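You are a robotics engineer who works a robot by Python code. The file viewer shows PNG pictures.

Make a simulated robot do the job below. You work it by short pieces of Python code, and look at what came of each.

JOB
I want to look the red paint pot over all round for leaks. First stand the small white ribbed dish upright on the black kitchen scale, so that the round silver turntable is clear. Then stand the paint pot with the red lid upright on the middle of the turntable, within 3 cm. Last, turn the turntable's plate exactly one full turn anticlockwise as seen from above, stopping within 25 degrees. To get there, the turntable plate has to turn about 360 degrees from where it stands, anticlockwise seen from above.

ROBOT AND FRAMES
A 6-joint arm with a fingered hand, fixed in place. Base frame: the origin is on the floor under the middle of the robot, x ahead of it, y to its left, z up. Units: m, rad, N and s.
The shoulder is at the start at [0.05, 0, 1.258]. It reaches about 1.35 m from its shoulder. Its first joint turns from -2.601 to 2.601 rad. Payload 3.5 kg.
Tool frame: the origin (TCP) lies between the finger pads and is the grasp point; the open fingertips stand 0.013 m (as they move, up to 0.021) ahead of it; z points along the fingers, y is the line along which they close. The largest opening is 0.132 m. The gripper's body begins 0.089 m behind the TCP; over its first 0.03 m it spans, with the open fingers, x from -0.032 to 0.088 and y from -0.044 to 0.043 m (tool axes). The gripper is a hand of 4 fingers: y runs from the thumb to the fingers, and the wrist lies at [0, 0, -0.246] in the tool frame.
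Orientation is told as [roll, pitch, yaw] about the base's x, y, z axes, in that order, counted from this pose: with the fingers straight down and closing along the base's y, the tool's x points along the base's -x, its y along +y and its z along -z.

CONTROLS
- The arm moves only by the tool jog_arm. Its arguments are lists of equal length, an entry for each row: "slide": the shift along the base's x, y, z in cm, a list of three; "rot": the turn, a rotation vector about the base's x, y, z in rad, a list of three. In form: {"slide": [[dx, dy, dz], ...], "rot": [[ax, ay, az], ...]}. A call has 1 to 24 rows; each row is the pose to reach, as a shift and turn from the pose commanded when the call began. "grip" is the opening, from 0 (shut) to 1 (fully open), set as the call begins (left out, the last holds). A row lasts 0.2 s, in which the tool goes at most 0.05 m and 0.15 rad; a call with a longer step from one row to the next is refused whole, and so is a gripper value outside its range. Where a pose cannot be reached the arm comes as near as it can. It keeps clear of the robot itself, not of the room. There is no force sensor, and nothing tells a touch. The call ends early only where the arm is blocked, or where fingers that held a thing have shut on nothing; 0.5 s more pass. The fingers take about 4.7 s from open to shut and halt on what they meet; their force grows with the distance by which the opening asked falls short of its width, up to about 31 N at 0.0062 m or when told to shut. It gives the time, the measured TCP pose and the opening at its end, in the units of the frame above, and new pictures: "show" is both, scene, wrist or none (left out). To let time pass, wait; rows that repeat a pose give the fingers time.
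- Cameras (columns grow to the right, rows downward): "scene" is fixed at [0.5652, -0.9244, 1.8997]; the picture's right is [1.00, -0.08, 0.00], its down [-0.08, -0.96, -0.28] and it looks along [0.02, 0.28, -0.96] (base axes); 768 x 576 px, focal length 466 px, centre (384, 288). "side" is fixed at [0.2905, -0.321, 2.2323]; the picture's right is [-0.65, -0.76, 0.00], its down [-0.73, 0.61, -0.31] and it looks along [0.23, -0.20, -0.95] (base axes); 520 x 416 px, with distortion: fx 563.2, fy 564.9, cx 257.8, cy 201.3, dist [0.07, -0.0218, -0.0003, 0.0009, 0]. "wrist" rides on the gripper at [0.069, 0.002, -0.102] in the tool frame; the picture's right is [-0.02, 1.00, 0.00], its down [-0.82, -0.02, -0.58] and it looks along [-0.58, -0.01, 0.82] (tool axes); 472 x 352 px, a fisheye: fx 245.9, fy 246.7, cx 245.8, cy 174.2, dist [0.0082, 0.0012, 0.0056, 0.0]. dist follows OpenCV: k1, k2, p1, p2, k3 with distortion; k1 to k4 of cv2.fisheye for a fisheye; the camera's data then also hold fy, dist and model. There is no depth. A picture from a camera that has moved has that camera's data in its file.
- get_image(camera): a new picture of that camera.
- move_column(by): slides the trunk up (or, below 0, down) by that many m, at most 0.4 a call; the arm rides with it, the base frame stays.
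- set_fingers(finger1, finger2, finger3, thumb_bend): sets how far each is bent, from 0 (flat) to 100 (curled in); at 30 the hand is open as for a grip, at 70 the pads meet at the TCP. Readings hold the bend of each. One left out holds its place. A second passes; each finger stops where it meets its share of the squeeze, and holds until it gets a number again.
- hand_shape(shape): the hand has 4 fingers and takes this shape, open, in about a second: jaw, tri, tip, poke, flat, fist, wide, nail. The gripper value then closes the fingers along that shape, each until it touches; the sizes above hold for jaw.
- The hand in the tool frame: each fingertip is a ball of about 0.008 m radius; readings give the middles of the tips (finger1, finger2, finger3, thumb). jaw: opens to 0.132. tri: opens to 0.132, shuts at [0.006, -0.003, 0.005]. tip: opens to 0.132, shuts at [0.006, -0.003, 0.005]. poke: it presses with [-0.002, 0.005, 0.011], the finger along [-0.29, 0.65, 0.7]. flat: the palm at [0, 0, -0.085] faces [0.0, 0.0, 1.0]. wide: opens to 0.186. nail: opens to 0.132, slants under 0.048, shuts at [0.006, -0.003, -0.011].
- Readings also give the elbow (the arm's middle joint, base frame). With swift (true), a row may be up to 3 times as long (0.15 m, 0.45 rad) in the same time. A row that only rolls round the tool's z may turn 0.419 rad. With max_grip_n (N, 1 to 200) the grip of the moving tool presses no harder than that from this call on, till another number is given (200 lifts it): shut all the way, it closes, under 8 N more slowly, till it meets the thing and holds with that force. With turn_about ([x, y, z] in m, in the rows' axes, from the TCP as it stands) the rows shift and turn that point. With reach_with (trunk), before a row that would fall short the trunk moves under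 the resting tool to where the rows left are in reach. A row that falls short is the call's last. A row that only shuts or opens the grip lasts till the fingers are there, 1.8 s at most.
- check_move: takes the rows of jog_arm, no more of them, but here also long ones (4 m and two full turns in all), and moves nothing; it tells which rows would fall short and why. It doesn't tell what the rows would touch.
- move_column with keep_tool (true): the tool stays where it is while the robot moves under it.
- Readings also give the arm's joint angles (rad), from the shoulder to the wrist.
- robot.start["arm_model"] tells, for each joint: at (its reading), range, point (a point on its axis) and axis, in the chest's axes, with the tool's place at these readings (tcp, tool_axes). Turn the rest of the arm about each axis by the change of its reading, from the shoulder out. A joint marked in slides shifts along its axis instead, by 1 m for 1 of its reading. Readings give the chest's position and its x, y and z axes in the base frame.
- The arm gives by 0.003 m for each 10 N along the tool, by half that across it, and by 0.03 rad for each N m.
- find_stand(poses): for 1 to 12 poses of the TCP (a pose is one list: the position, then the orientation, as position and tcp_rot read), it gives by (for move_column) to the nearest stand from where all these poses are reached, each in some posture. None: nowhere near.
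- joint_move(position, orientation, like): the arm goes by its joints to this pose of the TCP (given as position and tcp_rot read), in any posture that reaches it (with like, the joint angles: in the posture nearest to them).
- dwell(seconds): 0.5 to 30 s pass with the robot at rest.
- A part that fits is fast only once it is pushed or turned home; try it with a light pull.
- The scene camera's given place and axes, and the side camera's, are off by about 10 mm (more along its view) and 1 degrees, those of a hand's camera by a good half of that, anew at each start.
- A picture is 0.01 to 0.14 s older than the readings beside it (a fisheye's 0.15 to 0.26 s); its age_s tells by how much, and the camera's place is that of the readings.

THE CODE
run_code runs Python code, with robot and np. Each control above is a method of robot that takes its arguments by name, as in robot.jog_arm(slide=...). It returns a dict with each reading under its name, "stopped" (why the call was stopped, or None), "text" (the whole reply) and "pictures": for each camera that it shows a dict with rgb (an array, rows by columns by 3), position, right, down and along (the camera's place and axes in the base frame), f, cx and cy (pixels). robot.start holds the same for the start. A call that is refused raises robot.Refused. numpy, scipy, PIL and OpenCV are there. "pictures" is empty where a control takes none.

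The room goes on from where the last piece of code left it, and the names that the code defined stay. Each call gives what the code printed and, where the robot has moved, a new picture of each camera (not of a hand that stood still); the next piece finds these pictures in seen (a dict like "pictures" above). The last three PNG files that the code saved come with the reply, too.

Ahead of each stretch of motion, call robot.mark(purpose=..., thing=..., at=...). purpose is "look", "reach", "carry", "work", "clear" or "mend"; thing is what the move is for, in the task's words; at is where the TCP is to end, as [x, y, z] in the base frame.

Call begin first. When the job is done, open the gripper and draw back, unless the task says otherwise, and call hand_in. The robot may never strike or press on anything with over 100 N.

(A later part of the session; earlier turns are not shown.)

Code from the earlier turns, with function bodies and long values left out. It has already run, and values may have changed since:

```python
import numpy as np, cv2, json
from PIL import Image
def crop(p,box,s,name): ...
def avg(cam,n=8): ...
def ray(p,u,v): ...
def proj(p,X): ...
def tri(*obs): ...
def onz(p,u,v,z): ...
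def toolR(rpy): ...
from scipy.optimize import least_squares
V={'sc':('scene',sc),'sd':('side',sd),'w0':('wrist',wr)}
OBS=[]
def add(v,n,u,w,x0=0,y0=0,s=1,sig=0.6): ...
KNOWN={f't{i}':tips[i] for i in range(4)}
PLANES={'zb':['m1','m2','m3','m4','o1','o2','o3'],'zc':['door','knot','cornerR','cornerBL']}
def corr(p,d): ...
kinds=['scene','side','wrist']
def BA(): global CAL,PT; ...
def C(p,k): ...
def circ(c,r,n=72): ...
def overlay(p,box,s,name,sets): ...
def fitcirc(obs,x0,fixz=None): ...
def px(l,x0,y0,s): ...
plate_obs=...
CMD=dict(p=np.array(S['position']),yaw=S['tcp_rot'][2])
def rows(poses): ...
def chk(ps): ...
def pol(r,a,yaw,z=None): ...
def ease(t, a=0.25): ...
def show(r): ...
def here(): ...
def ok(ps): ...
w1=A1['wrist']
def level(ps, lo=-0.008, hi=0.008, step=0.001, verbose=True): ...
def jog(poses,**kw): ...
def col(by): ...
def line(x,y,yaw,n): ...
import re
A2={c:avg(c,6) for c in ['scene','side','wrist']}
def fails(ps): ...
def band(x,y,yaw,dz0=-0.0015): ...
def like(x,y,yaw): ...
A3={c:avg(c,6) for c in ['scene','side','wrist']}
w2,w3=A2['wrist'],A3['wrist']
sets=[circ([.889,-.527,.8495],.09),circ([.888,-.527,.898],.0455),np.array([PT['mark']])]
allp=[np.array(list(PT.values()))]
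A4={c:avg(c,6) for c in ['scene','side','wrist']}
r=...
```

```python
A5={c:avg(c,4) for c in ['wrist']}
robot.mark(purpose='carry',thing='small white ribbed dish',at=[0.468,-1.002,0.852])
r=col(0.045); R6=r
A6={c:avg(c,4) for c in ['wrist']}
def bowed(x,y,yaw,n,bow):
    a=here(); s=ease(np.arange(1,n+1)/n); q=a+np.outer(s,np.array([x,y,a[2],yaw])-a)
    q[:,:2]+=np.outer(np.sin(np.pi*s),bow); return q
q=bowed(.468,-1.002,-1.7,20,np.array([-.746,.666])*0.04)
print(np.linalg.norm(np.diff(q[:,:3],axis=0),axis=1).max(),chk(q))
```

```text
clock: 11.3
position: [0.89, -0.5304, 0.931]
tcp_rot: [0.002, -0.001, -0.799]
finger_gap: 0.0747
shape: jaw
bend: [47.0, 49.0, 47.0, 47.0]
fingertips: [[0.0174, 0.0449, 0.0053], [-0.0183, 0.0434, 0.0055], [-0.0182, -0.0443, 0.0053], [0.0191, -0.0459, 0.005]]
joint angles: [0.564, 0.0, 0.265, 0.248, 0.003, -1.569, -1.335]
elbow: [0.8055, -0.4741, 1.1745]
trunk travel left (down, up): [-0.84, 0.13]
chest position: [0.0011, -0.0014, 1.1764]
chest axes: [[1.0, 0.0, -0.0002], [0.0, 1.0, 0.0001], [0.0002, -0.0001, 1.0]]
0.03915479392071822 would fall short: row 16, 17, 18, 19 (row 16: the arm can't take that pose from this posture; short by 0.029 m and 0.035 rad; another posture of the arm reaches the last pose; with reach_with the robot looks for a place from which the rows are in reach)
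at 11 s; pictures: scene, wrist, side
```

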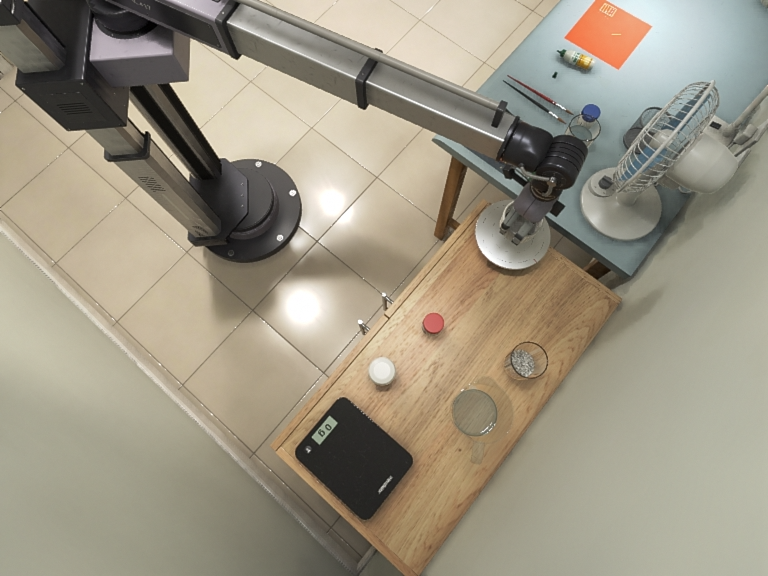

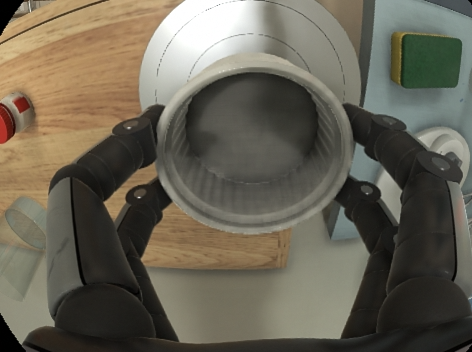

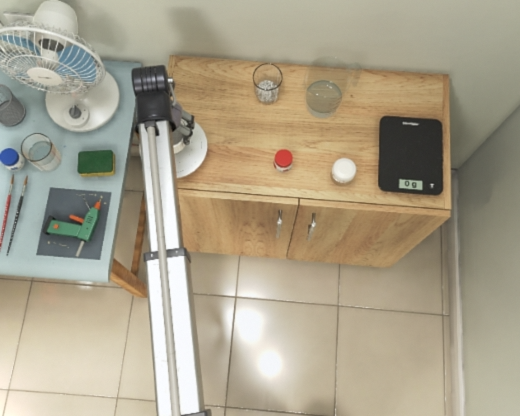

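```python
def col(by):
    global LAST
    r=robot.move_column(by=float(by)); CMD['p']=np.array(r['position']); print(r['text']); return r
CMD['p']=np.array(R6['position'])
def run(q,**kw):
    # level rows; if the call ends early, go on with the rows left
    q=np.array(q,float)
    for k in range(4):
        q[:,2]=CMD['p'][2]
        r=jog(q,**kw)
        if r['fine'] or r['stopped'] is not None: return r
        i=int(re.search(r'can: row (\d+)',r['text']).group(1)); q=q[i-1:]; kw={}
    return r
robot.mark(purpose='carry',thing='small white ribbed dish',at=[0.468,-1.002,0.852])
r=run(bowed(.468,-1.002,-1.7,20,np.array([-.746,.666])*0.04)); R7=r
A7={c:avg(c,6) for c in ['scene','side','wrist']}
overlay(C(A7['wrist'],'wrist'),(0,0,472,352),3,'a.png',allp)
```

```text
clock: 15.0
position: [0.5189, -0.9207, 0.9295]
tcp_rot: [-0.004, 0.0, -1.567]
finger_gap: 0.0747
shape: jaw
bend: [48.0, 49.0, 47.0, 47.0]
fingertips: [[0.0174, 0.0449, 0.0053], [-0.0183, 0.0434, 0.0055], [-0.0182, -0.0443, 0.0053], [0.0191, -0.0459, 0.005]]
joint angles: [1.098, 0.0, 0.284, 0.269, -0.002, -1.573, -1.101]
elbow: [0.4756, -0.8325, 1.1762]
out of reach, approached as far as the arm can: row 16 (row 16: the arm can't take that pose from this posture; short by 0.01 m and 0.017 rad)
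joints allow a turn about the tool's z of: [4.014, -1.745]
trunk travel left (down, up): [-0.84, 0.13]
chest position: [0.001, -0.0016, 1.1764]
chest axes: [[1.0, -0.0001, -0.0001], [0.0001, 1.0, 0.0002], [0.0001, -0.0002, 1.0]]
clock: 16.3
position: [0.4739, -0.988, 0.93]
tcp_rot: [-0.002, 0.001, -1.675]
finger_gap: 0.0746
shape: jaw
bend: [48.0, 49.0, 47.0, 47.0]
fingertips: [[0.0174, 0.0449, 0.0053], [-0.0183, 0.0434, 0.0055], [-0.0182, -0.0443, 0.0053], [0.0191, -0.0459, 0.005]]
joint angles: [1.166, 0.0, 0.305, 0.29, 0.0, -1.574, -1.061]
elbow: [0.4328, -0.9, 1.1766]
out of reach, approached as far as the arm can: row 4 (row 4: the arm is stretched; short by 0.009 m and 0.017 rad)
joints allow a turn about the tool's z of: [4.014, -1.92]
trunk travel left (down, up): [-0.84, 0.13]
chest position: [0.001, -0.0015, 1.1764]
chest axes: [[1.0, -0.0001, -0.0001], [0.0001, 1.0, 0.0001], [0.0001, -0.0001, 1.0]]
clock: 17.2
position: [0.4668, -1.0012, 0.9303]
tcp_rot: [-0.002, 0.002, -1.699]
finger_gap: 0.0746
shape: jaw
bend: [48.0, 49.0, 47.0, 47.0]
fingertips: [[0.0174, 0.0449, 0.0053], [-0.0183, 0.0434, 0.0055], [-0.0182, -0.0443, 0.0053], [0.0191, -0.0459, 0.005]]
joint angles: [1.176, 0.0, 0.311, 0.295, -0.002, -1.574, -1.049]
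elbow: [0.4305, -0.9117, 1.1726]
joints allow a turn about the tool's z of: [4.014, -1.92]
trunk travel left (down, up): [-0.84, 0.13]
chest position: [0.001, -0.0015, 1.1764]
chest axes: [[1.0, 0.0, -0.0001], [0.0, 1.0, 0.0002], [0.0001, -0.0002, 1.0]]
at 17 s; pictures: scene, wrist, side, a.png
```

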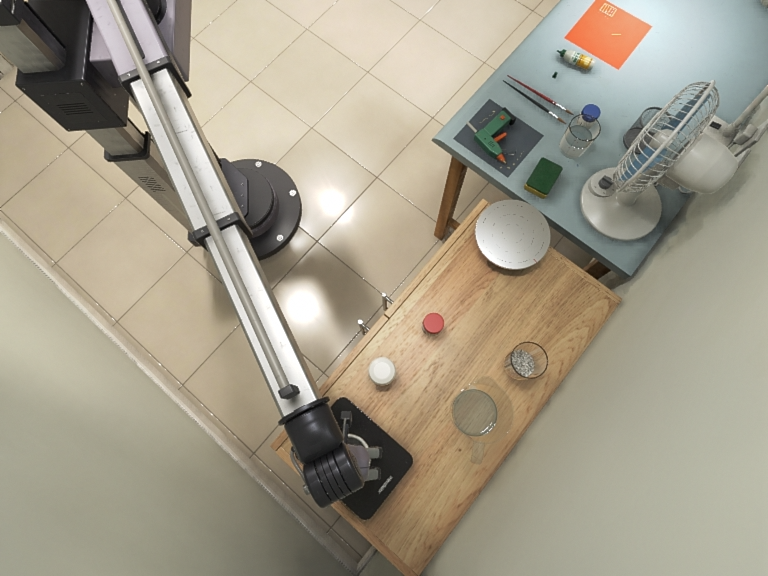

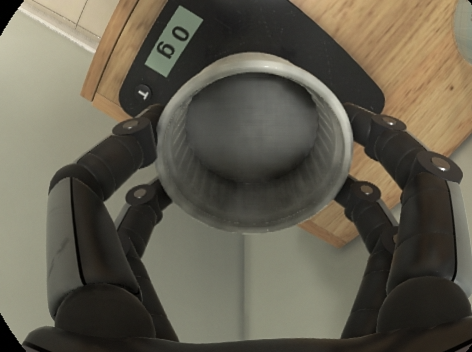

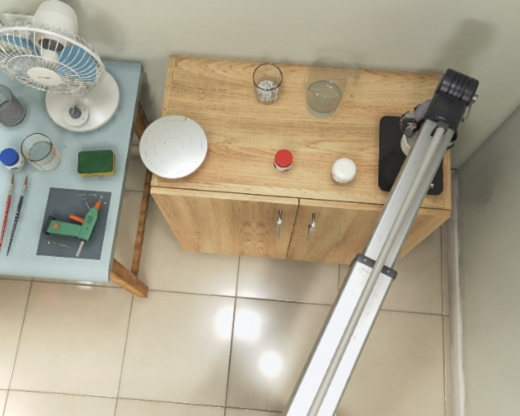

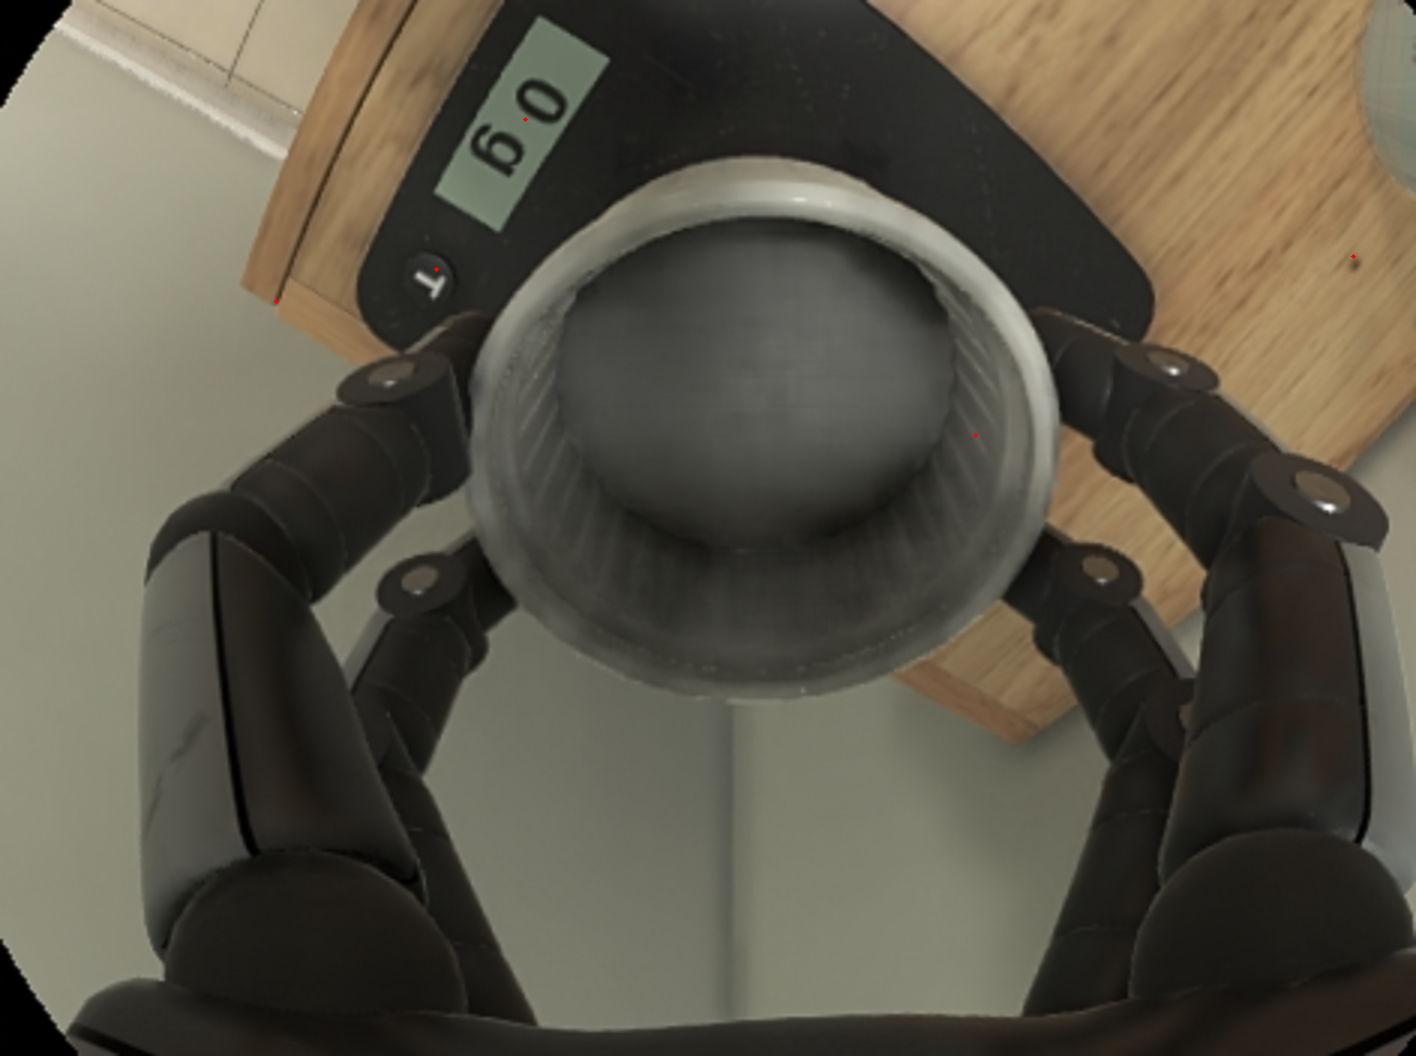

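```python
V.update({'w1':('wrist',w1),'w2':('wrist',w2),'w3':('wrist',w3),'w4':('wrist',A4['wrist']),'w6':('wrist',A6['wrist']),'w7':('wrist',A7['wrist'])})
OBS[:]=[o for o in OBS if o[1] not in('plate','dishrim') and o[0] in('sc','sd','w0')]
for n,(u,w) in dict(door=(38,231),m1=(1064,26),m2=(1302,168),m4=(933,359),m3=(1168,443),ob=(1225,262)).items(): add('w1',n,u,w,s=3)
add('w1','lid',260,533,0,105,14)
for n,(u,w) in dict(door=(59,207),m2=(1349,52),m4=(1007,263),m3=(1245,343),ob=(1288,143),lid=(83,397),cornerBL=(672,801)).items(): add('w2',n,u,w,s=3)
for n,(u,w) in dict(door=(73,123),m3=(1351,54),lid=(112,300),cornerBL=(843,698)).items(): add('w3',n,u,w,s=3)
add('w3','mark',437,861,160,0,6)
add('w4','cornerBL',868,876,s=3)
for n,(u,w) in dict(disp=(520,122),button=(428,279),knot=(1354,264),cornerR=(276,305)).items(): add('w7',n,u,w,s=3)
# dark ring grooves on the plate, found along radial lines
from scipy.ndimage import map_coordinates, gaussian_filter
def groove(p,k,c,r,z,span=0.007,thr=5,n=60):
    cp=C(p,k); g=p['f32'].mean(2); out=[]
    for t in np.linspace(0,2*np.pi,n,endpoint=False):
        rs=np.linspace(r-span,r+span,71); X=np.c_[c[0]+rs*np.cos(t),c[1]+rs*np.sin(t),np.full(71,z)]
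        uv=proj(cp,X)
        if uv.min()<2 or uv[:,0].max()>g.shape[1]-2 or uv[:,1].max()>g.shape[0]-2: continue
        pr=map_coordinates(g,[uv[:,1]-.5,uv[:,0]-.5],order=3,prefilter=False)
        base=np.linspace(pr[:5].mean(),pr[-5:].mean(),71); d=base-pr; i=np.argmax(d)
        L=np.linalg.norm(uv[-1]-uv[0])/70; wid=(d>d[i]/2).sum()*L
        if d[i]>thr and wid<2.4 and abs(base[0]-base[-1])<14 and d.min()>-0.45*d[i] and base.min()>90: out.append(uv[i])
    return np.array(out).reshape(-1,2)
RING=[]
ims=[]
for v in ['w1','w2','w3','w4','w6']:
    im=cv2.resize(V[v][1]['rgb'][:240,100:400],None,fx=2,fy=2)
    for j,rr in enumerate((0.05,0.075)):
        uv=groove(V[v][1],'wrist',(.8895,-.5285),rr,.8495); RING.append((v,j,uv))
        for u,w in uv: cv2.circle(im,(int((u-100)*2),int(w*2)),2,(255,0,0),-1)
    ims.append(im)
ims.append(np.zeros_like(im))
Image.fromarray(np.vstack([np.hstack(ims[:3]),np.hstack(ims[3:])])).save('a.png')
```

```text
at 17 s; pictures: a.png
```

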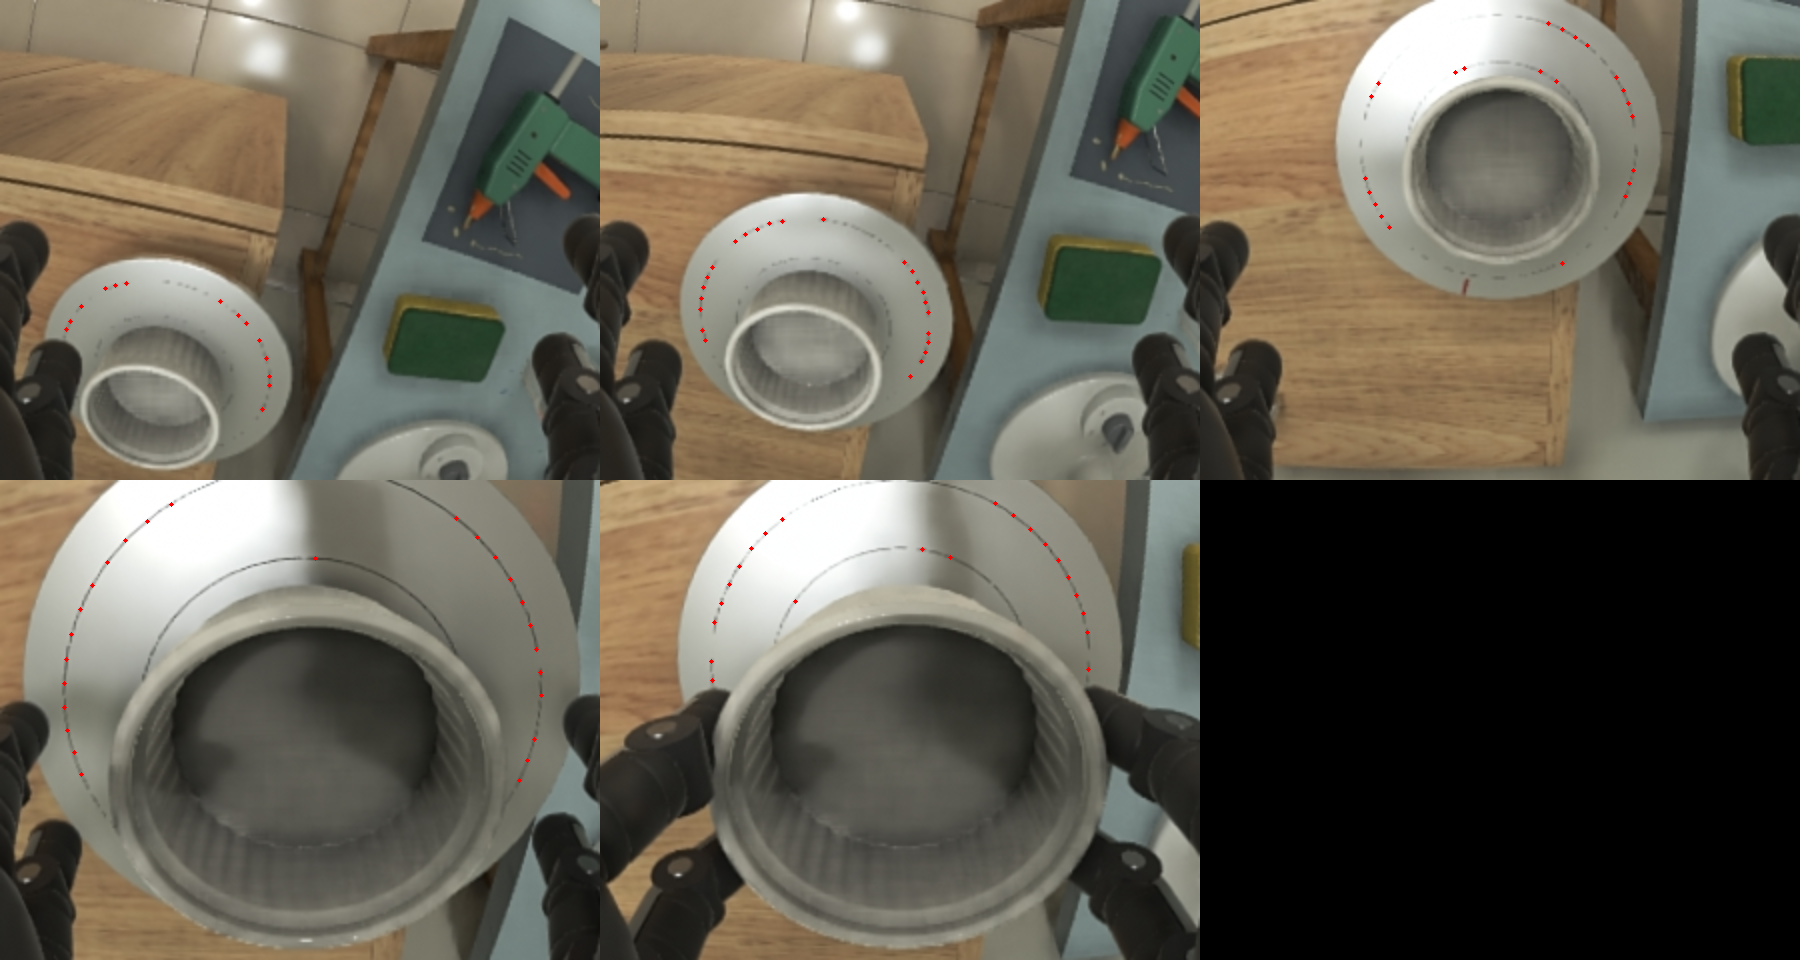

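```python
def camdirs(p,uv):
    q=dict(p); q['right'],q['down'],q['along']=np.eye(3)
    return np.array([ray(q,u,v)[1] for u,v in uv]).reshape(-1,3)
RING=[x for x in RING if x[0] not in('sc','sd')]+[('sc',2,plate_obs[0][1]),('sd',2,plate_obs[1][1])]
def BA2():
    global CAL,PT,PLATE,DV
    names=sorted({o[1] for o in OBS if isinstance(o[1],str) and o[1] not in KNOWN})
    X0=[PT[n] if n in PT else tri(*[(C(V[o[0]][1],V[o[0]][0]),o[2],o[3]) for o in OBS if o[1]==n])[0] for n in names]
    wv=[v for v in V if V[v][0]=='wrist']; nw=len(wv)
    x0=np.r_[np.concatenate([CAL[k] for k in kinds]),0.588,-0.452,.787,0.4035,.8895,-.5285,.85,.05,.075,.09,np.zeros(6*nw),np.ravel(X0)]
    o0=28+6*nw
    RD=[(v,j,camdirs(V[v][1],uv)) for v,j,uv in RING if len(uv)]
    def res(x):
        cal={k:x[6*i:6*i+6] for i,k in enumerate(kinds)}
        dv=dict(zip(wv,x[28:o0].reshape(-1,6)))
        Cc={v:corr(p,cal[k]+dv.get(v,0)) for v,(k,p) in V.items()}
        Cw=corr(V['w0'][1],cal['wrist'])
        ox,oy,th,a=x[18:22]; Pn=dict(zip(names,x[o0:].reshape(-1,3))); Pn.update(KNOWN)
        r=[]
        for v,n,u,w,sg in OBS:
            X=Pn[n] if isinstance(n,str) else [ox+a*(n[0]*np.cos(th)-n[1]*np.sin(th)),oy+a*(n[0]*np.sin(th)+n[1]*np.cos(th)),0]
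            r+=list((proj(Cw if (v=='w0' and n in KNOWN) else Cc[v],X)[0]-[u,w])/(1.0 if (v=='w0' and n in KNOWN) else sg))
        for v,j,d in RD:
            c=Cc[v]; D=d@np.array([c['right'],c['down'],c['along']]); o=c['position']
            t=(x[24]-o[2])/D[:,2]; X=o+D*t[:,None]
            r+=list((np.hypot(X[:,0]-x[22],X[:,1]-x[23])-x[25+j])/t*c['f']/0.5)
        for k in kinds:
            s=np.array([.008,.008,.014,.012,.012,.012])*(0.6 if k=='wrist' else 1)
            r+=list(cal[k]/s)
        for v in wv: r+=list(dv[v]/np.array([.0008]*3+[.003]*3))
        for pl,ns in PLANES.items():
            z=np.array([Pn[n][2] for n in ns]); r+=list((z-z.mean())/0.001)
        return np.array(r)
    s=least_squares(res,x0,loss='soft_l1',f_scale=2,x_scale=0.01,max_nfev=25)
    cov=np.linalg.inv(s.jac.T@s.jac); sdv=np.sqrt(np.diag(cov))
    CAL={k:s.x[6*i:6*i+6] for i,k in enumerate(kinds)}
    PT=dict(zip(names,s.x[o0:].reshape(-1,3))); PLATE=s.x[22:28]; DV=dict(zip(wv,s.x[28:o0].reshape(-1,6)))
    print('cost',s.cost,len(s.fun),'grid',s.x[18:22].round(4),'plate',PLATE.round(4),sdv[22:28].round(4))
    for k in kinds: print(k,CAL[k].round(4))
    for v in wv: print(v,DV[v].round(4))
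    for i,n in enumerate(names): print(n,PT[n].round(4),sdv[o0+3*i:o0+3+3*i].round(4))
    rr=s.fun[:2*len(OBS)].reshape(-1,2)
    print([(o[0],o[1],r.round(1)) for o,r in zip(OBS,rr) if np.abs(r).max()>1.5])
BA2()
```

```text
cost 42.953220292851796 401 grid [ 0.5867 -0.4528  0.7859  0.4038] plate [ 0.8878 -0.5292  0.8513  0.05    0.075   0.0904] [0.0007 0.0007 0.001  0.0003 0.0003 0.0004]
scene [-0.0069  0.0025 -0.0085 -0.012  -0.0137  0.0067]
side [-0.0033  0.0003 -0.0047 -0.0044  0.0002  0.0017]
wrist [-0.0047  0.0084  0.0046  0.0025  0.0013 -0.0059]
w0 [ 0.0001  0.0004 -0.0002 -0.002  -0.0002  0.0013]
w1 [-0.      0.0001 -0.0001 -0.0005  0.0018  0.0011]
w2 [ 0.0012  0.0008  0.0007 -0.0033  0.0004 -0.0013]
w3 [-0.0004 -0.0007 -0.0015  0.0036  0.0007 -0.0008]
w4 [ 0.0001 -0.0001  0.0015  0.0012  0.0001  0.    ]
w6 [-0.0002 -0.0001 -0.0007  0.0012 -0.0004 -0.0002]
w7 [-0.0001 -0.      0.0001 -0.0002 -0.0006 -0.0013]
blue [ 1.1717 -0.1776  0.7998] [0.0023 0.0015 0.0026]
button [ 0.369  -0.9841  0.8257] [0.0017 0.0013 0.0031]
cornerBL [ 1.1393 -0.7027  0.8017] [0.0023 0.0019 0.0015]
cornerR [ 0.292  -0.9828  0.8015] [0.0016 0.0014 0.0015]
disp [ 0.4071 -0.9458  0.8195] [0.0014 0.0011 0.0037]
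door [ 0.5734 -0.7008  0.8009] [0.0011 0.0011 0.0014]
glassrim [ 0.8646 -0.8378  0.893 ] [0.002  0.0015 0.0047]
knot [ 0.7043 -1.0146  0.8015] [0.0015 0.0014 0.0015]
lid [ 0.6731 -0.7302  0.8517] [0.001  0.0012 0.0015]
logo [ 0.533  -1.0709  0.818 ] [0.0016 0.0021 0.0054]
m1 [ 0.7969 -0.1948  0.7543] [0.001  0.001  0.0016]
m2 [ 0.9163 -0.0753  0.7545] [0.0013 0.0013 0.0016]
m3 [ 1.0507 -0.2086  0.7543] [0.0015 0.0012 0.0016]
m4 [ 0.9302 -0.3284  0.7543] [0.0012 0.0009 0.0017]
mark [ 0.9294 -0.6021  0.8509] [0.0012 0.0012 0.0025]
o1 [1.1684 0.1145 0.7543] [0.0026 0.0023 0.0017]
o2 [ 1.3051 -0.0127  0.7543] [0.0027 0.0022 0.0017]
o3 [1.4385 0.1306 0.7542] [0.0032 0.0027 0.0018]
ob [ 0.9327 -0.1628  0.7874] [0.0014 0.0012 0.002 ]
white [ 0.5462 -0.8289  0.8597] [0.0014 0.0014 0.0046]
[('w2', 'lid', array([-0.1,  2.2]))]
at 17 s; pictures: none, as the robot has not moved
```

```python
robot.mark(purpose='carry',thing='small white ribbed dish',at=[0.467,-1.001,0.853])
r=col(-0.0775); R8=r
A8={c:avg(c,4) for c in ['wrist']}
crop(A8['wrist'],(0,0,472,352),2,'a.png')
```

```text
clock: 18.7
position: [0.4653, -1.0011, 0.8523]
tcp_rot: [-0.002, 0.002, -1.699]
finger_gap: 0.0739
shape: jaw
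bend: [48.0, 49.0, 48.0, 47.0]
fingertips: [[0.0174, 0.0449, 0.0053], [-0.0183, 0.0434, 0.0055], [-0.0182, -0.0443, 0.0053], [0.0191, -0.0459, 0.005]]
joint angles: [1.176, 0.0, 0.311, 0.295, 0.0, -1.574, -1.049]
elbow: [0.4258, -0.9072, 1.098]
trunk travel left (down, up): [-0.763, 0.207]
chest position: [0.0012, 0.0011, 1.0984]
chest axes: [[1.0, 0.0, 0.0002], [0.0, 1.0, -0.0004], [-0.0002, 0.0004, 1.0]]
at 19 s; pictures: scene, wrist, side, a.png
```

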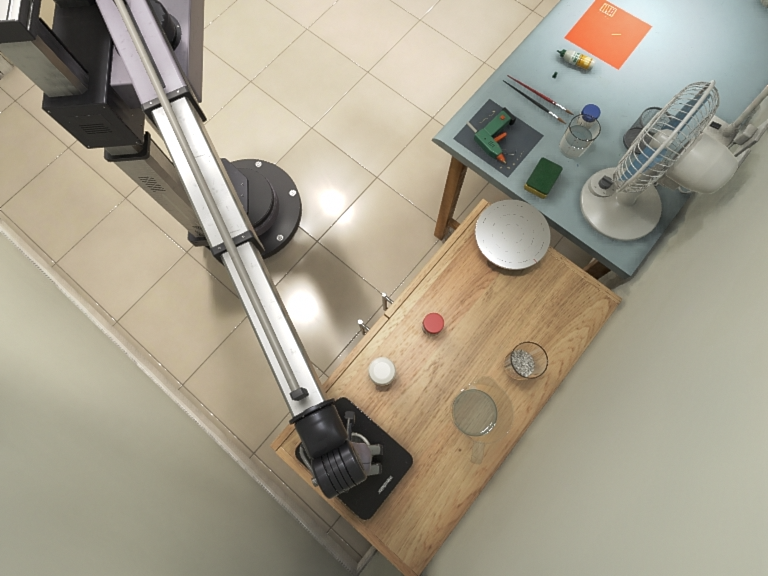

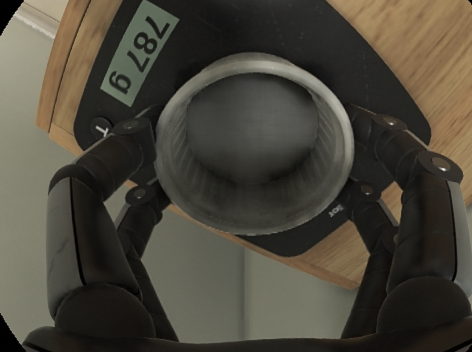

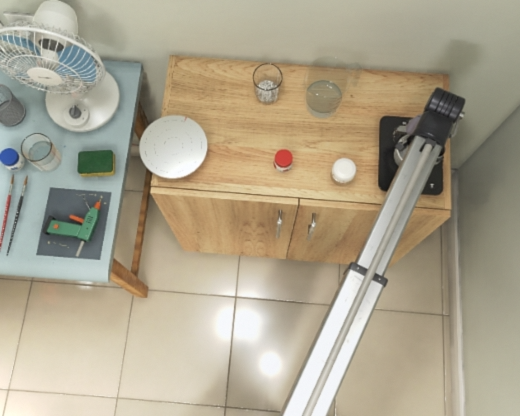

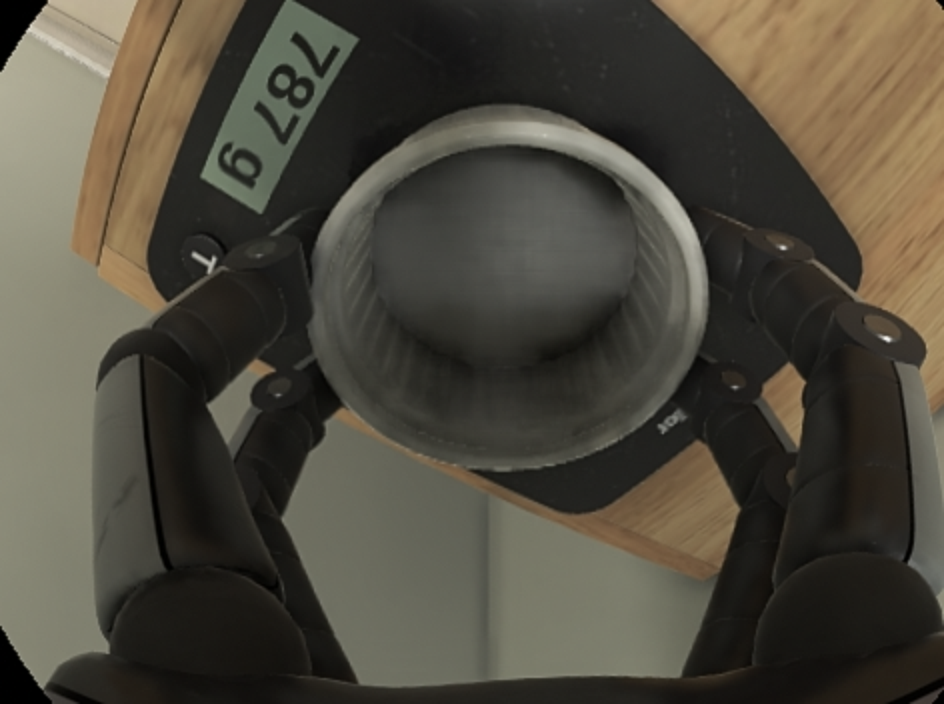

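```python
robot.mark(purpose='clear',thing='small white ribbed dish',at=[0.466,-1.001,0.906])
r=robot.set_fingers(finger1=26,finger2=26,finger3=26,thumb_bend=26); print(r['text'])
if r['finger_gap']>0.1:
    r=col(0.054); R9=r
    q=line(.673,-.730,-3.25,14)
    print(np.abs(np.diff(q[:,3])).max(),chk(q)); level(q)
```

```text
clock: 20.0
position: [0.4672, -1.0012, 0.8495]
tcp_rot: [-0.002, 0.002, -1.699]
finger_gap: 0.1092
shape: fingers
bend: [38.0, 38.0, 37.0, 37.0]
fingertips: [[0.0176, 0.0609, 0.0063], [-0.0179, 0.061, 0.0057], [-0.0173, -0.062, 0.0064], [0.0183, -0.0632, 0.0073]]
joint angles: [1.176, 0.0, 0.311, 0.295, -0.002, -1.574, -1.049]
elbow: [0.4268, -0.9104, 1.0995]
trunk travel left (down, up): [-0.763, 0.207]
chest position: [-0.0011, 0.0001, 1.097]
chest axes: [[1.0, 0.0, 0.0], [0.0, 1.0, 0.0], [0.0, 0.0, 1.0]]
clock: 21.2
position: [0.4661, -1.0028, 0.9045]
tcp_rot: [-0.002, 0.002, -1.699]
finger_gap: 0.1345
shape: fingers
bend: [31.0, 27.0, 31.0, 31.0]
fingertips: [[0.0179, 0.0723, 0.0051], [-0.0181, 0.0773, 0.0038], [-0.0184, -0.0727, 0.0046], [0.0176, -0.0767, 0.0037]]
joint angles: [1.176, 0.0, 0.311, 0.295, -0.002, -1.574, -1.049]
elbow: [0.4259, -0.9093, 1.1505]
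trunk travel left (down, up): [-0.817, 0.153]
chest position: [0.0006, -0.0005, 1.1525]
chest axes: [[1.0, 0.0, 0.0], [0.0, 1.0, 0.0], [0.0, 0.0, 1.0]]
0.13529632600567254 every row is in reach
good [-0.002 -0.001  0.     0.001]
at 21 s; pictures: scene, wrist, side
```

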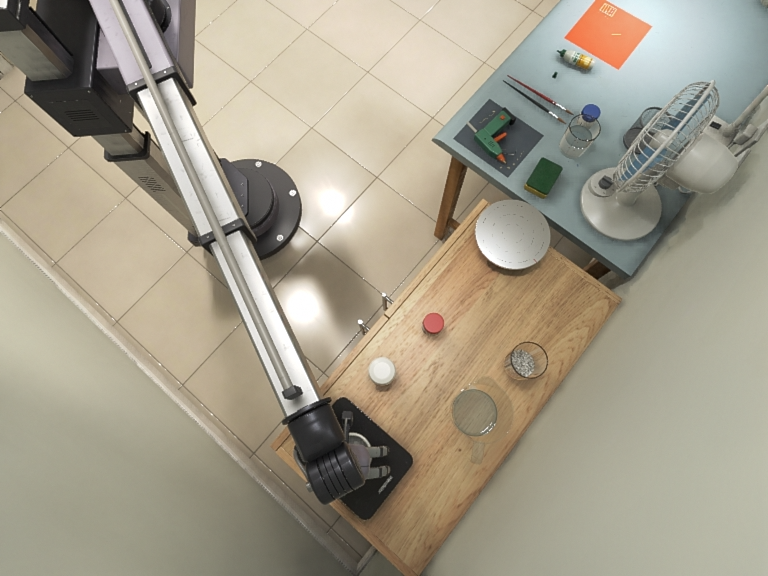

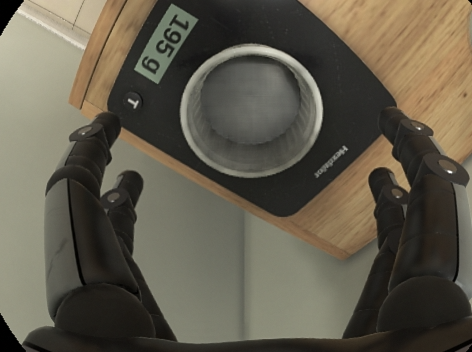

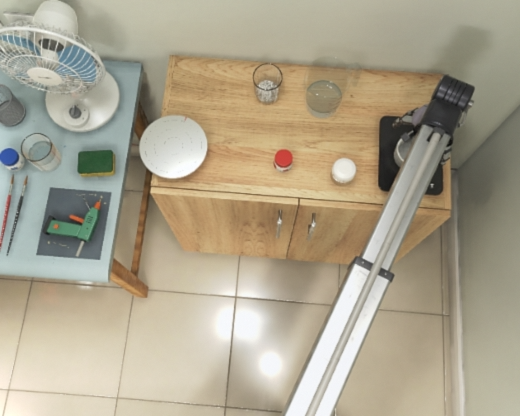

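```python
A9={c:avg(c,4) for c in ['wrist']}
robot.mark(purpose='reach',thing='paint pot with the red lid',at=[0.673,-0.730,0.830])
r=run(line(.673,-.730,-3.25,14),grip=0.62); R10=r
A10={c:avg(c,6) for c in ['scene','side','wrist']}
L=PT['lid']
overlay(C(A10['wrist'],'wrist'),(0,0,472,352),3,'a.png',[circ(L,.0235),circ([L[0],L[1],.8013],.0235),np.array([PT['door'],PT['white']])])
```

```text
clock: 24.5
position: [0.6736, -0.7282, 0.9055]
tcp_rot: [0.005, 0.0, 3.033]
finger_gap: 0.0817
shape: jaw
bend: [45.0, 45.0, 45.0, 46.0]
fingertips: [[0.0184, 0.0483, 0.0052], [-0.0178, 0.0477, 0.0049], [-0.0179, -0.0486, 0.006], [0.0181, -0.049, 0.0065]]
joint angles: [0.86, 0.0, 0.246, 0.234, -0.003, -1.567, 0.82]
elbow: [0.6086, -0.6505, 1.1526]
joints allow a turn about the tool's z of: [2.094, -3.84]
trunk travel left (down, up): [-0.817, 0.153]
chest position: [0.0006, -0.0004, 1.1525]
chest axes: [[1.0, 0.0, 0.0], [0.0, 1.0, -0.0001], [0.0, 0.0001, 1.0]]
at 24 s; pictures: scene, wrist, side, a.png
```

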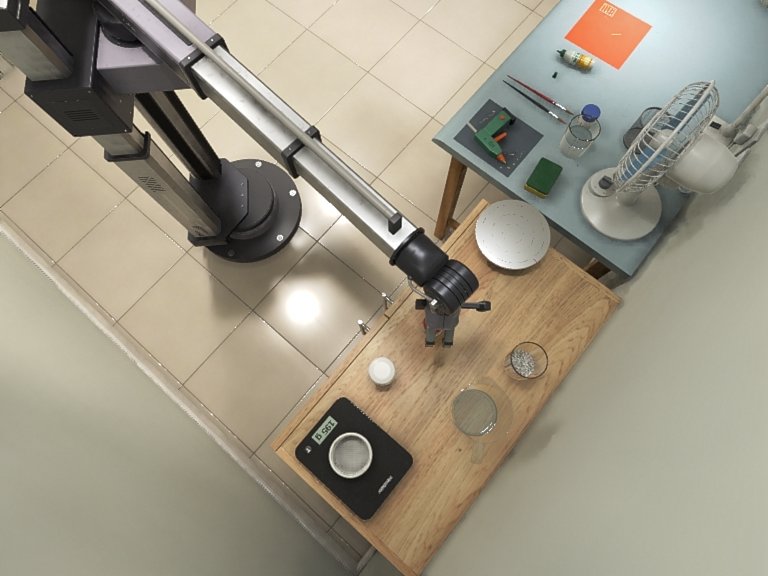

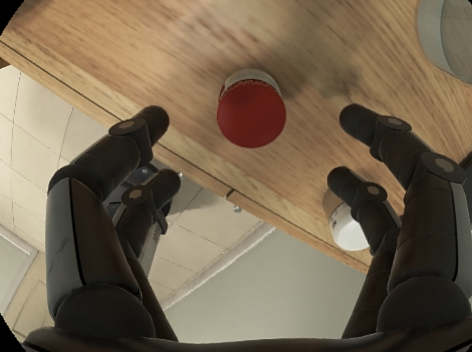

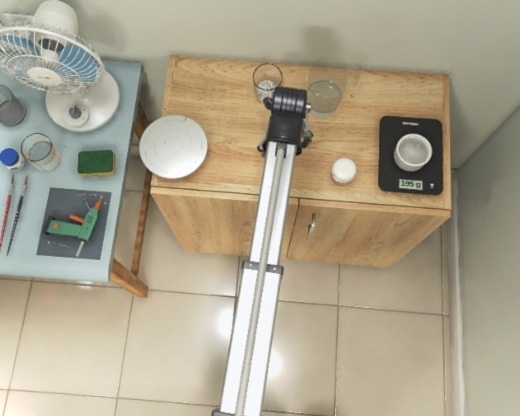

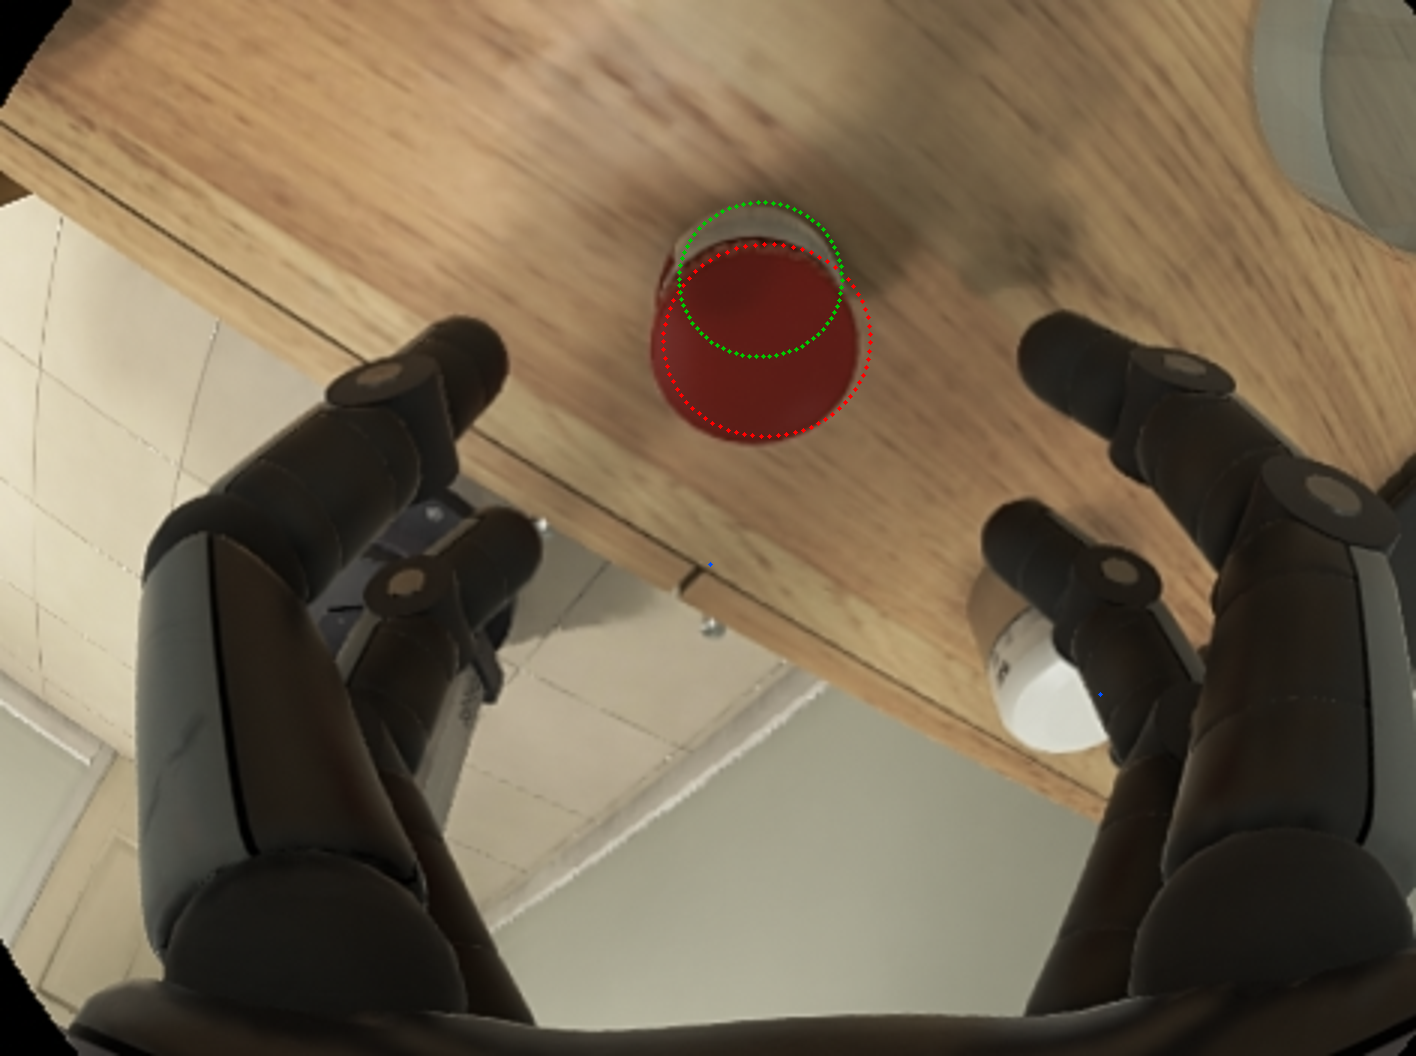

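```python
robot.mark(purpose='reach',thing='paint pot with the red lid',at=[0.673,-0.729,0.830])
r=col(-0.0755)
r=jog([here()]*2,grip=0,max_grip_n=12); R11=r
A11={c:avg(c,4) for c in ['wrist']}
crop(A11['wrist'],(120,40,390,260),3,'a.png')
if 0.025<r['finger_gap']<0.05:
    robot.mark(purpose='carry',thing='paint pot with the red lid',at=[0.888,-0.529,0.880])
    r=col(0.072); R12=r
    q=line(.888,-.529,-4.83,14)
    print(np.abs(np.diff(q[:,3])).max(),chk(q)); level(q)
```

```text
clock: 25.9
position: [0.6753, -0.7287, 0.8302]
tcp_rot: [0.003, 0.0, 3.036]
finger_gap: 0.0817
shape: jaw
bend: [45.0, 45.0, 45.0, 46.0]
fingertips: [[0.0184, 0.0483, 0.0052], [-0.0178, 0.0477, 0.0049], [-0.0179, -0.0486, 0.006], [0.0181, -0.049, 0.0065]]
joint angles: [0.86, 0.0, 0.246, 0.234, -0.002, -1.569, 0.817]
elbow: [0.6078, -0.6537, 1.0771]
trunk travel left (down, up): [-0.741, 0.229]
chest position: [0.0012, 0.001, 1.0755]
chest axes: [[1.0, 0.0, 0.0001], [0.0, 1.0, -0.0001], [-0.0001, 0.0001, 1.0]]
clock: 28.8
position: [0.6753, -0.7287, 0.8302]
tcp_rot: [0.003, 0.0, 3.034]
finger_gap: 0.0287
shape: jaw
bend: [62.0, 60.0, 61.0, 62.0]
fingertips: [[0.018, 0.0212, 0.0053], [-0.0177, 0.024, 0.0045], [-0.017, -0.0226, 0.0059], [0.0193, -0.0204, 0.0049]]
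joint angles: [0.862, 0.0, 0.246, 0.234, -0.002, -1.569, 0.817]
elbow: [0.6078, -0.6537, 1.0771]
joints allow a turn about the tool's z of: [2.094, -3.84]
trunk travel left (down, up): [-0.741, 0.229]
chest position: [0.0013, 0.0009, 1.0755]
chest axes: [[1.0, 0.0, 0.0], [0.0, 1.0, 0.0], [0.0, 0.0, 1.0]]
clock: 30.1
position: [0.6753, -0.729, 0.9019]
tcp_rot: [0.003, 0.0, 3.036]
finger_gap: 0.0285
shape: jaw
bend: [62.0, 61.0, 61.0, 62.0]
fingertips: [[0.018, 0.0212, 0.0053], [-0.0177, 0.024, 0.0045], [-0.017, -0.0226, 0.0059], [0.0193, -0.0204, 0.0049]]
joint angles: [0.862, 0.0, 0.246, 0.234, -0.002, -1.567, 0.817]
elbow: [0.6089, -0.6516, 1.1501]
trunk travel left (down, up): [-0.813, 0.157]
chest position: [0.0007, -0.0004, 1.1491]
chest axes: [[1.0, 0.0, -0.0001], [0.0, 1.0, 0.0001], [0.0001, -0.0001, 1.0]]
0.13791496457352448 every row is in reach
good [-0.002 -0.001  0.     0.001]
at 30 s; pictures: scene, wrist, side, a.png
```

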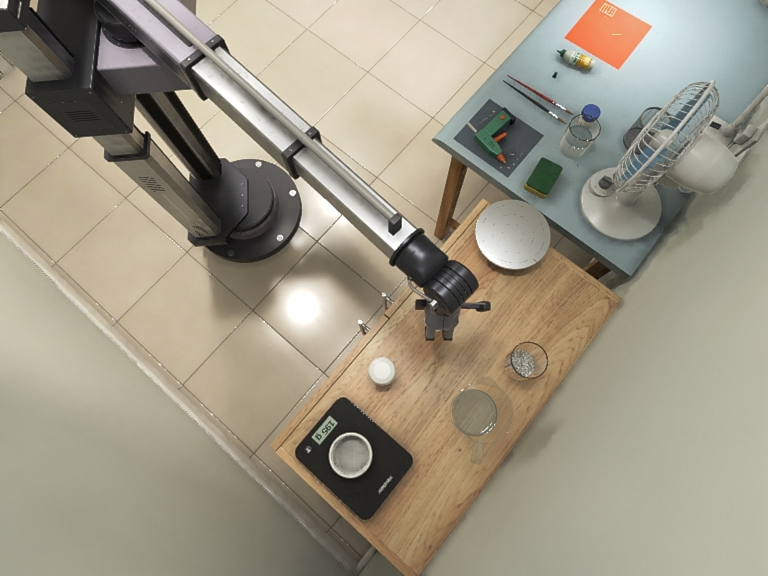

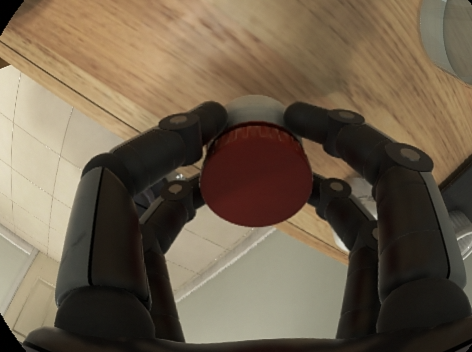

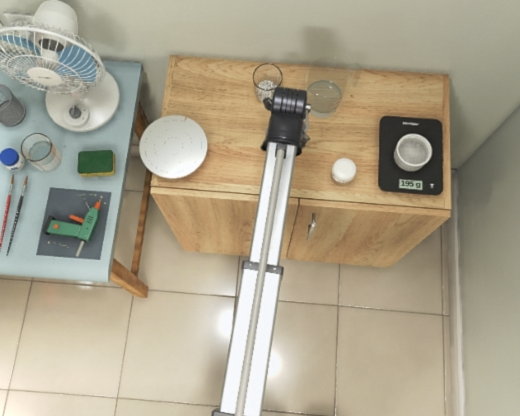

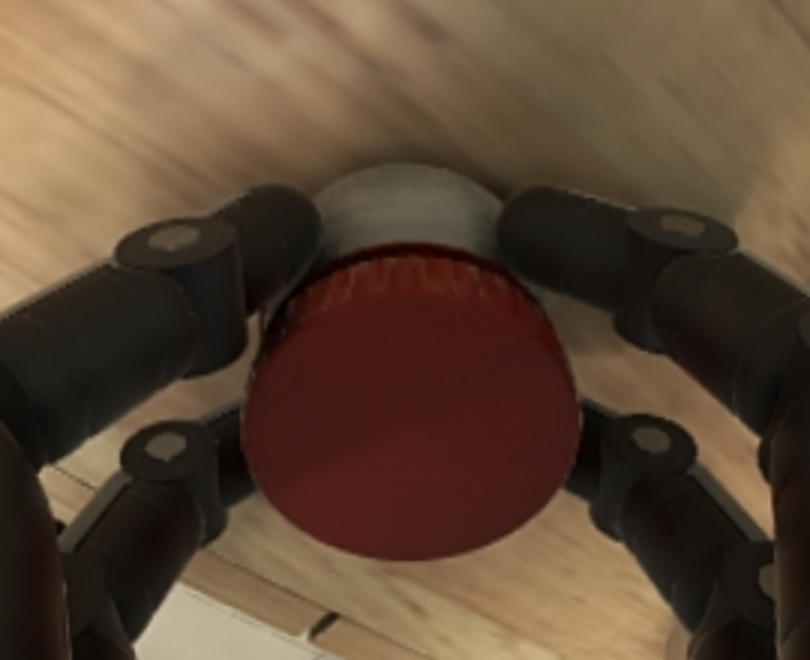

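```python
robot.mark(purpose='carry',thing='paint pot with the red lid',at=[0.8885,-0.5285,0.880])
r=run(line(.8885,-.5285,-4.83,14)); R13=r
A13={c:avg(c,6) for c in ['scene','side','wrist']}
if r['fine'] and r['finger_gap']>0.024:
    r=col(-0.0225); R14=r
    A14={c:avg(c,6) for c in ['scene','side','wrist']}
    c0=PLATE[:3]
    overlay(C(A14['wrist'],'wrist'),(0,0,472,352),3,'a.png',[circ(c0,.05),circ(c0,.075),circ(c0,.09),np.array([PT['mark']])])
```

```text
clock: 33.5
position: [0.8894, -0.5295, 0.902]
tcp_rot: [-0.001, 0.002, 1.453]
finger_gap: 0.0285
shape: jaw
bend: [62.0, 61.0, 61.0, 62.0]
fingertips: [[0.018, 0.0212, 0.0053], [-0.0177, 0.024, 0.0045], [-0.017, -0.0226, 0.0059], [0.0193, -0.0204, 0.0049]]
joint angles: [0.562, 0.0, 0.262, 0.25, 0.002, -1.571, 2.697]
elbow: [0.8021, -0.4758, 1.1518]
joints allow a turn about the tool's z of: [0.175, -5.585]
trunk travel left (down, up): [-0.813, 0.157]
chest position: [0.0006, -0.0004, 1.1491]
chest axes: [[1.0, 0.0, 0.0], [0.0, 1.0, 0.0001], [0.0, -0.0001, 1.0]]
clock: 34.5
position: [0.8886, -0.5286, 0.8797]
tcp_rot: [-0.001, 0.0, 1.455]
finger_gap: 0.0284
shape: jaw
bend: [62.0, 61.0, 61.0, 62.0]
fingertips: [[0.018, 0.0212, 0.0053], [-0.0177, 0.024, 0.0045], [-0.017, -0.0226, 0.0059], [0.0193, -0.0204, 0.0049]]
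joint angles: [0.564, 0.0, 0.262, 0.25, 0.002, -1.569, 2.697]
elbow: [0.8013, -0.4745, 1.1271]
trunk travel left (down, up): [-0.791, 0.179]
chest position: [0.001, 0.0007, 1.1262]
chest axes: [[1.0, 0.0, -0.0001], [0.0, 1.0, 0.0001], [0.0001, -0.0001, 1.0]]
at 34 s; pictures: scene, wrist, side, a.png
```

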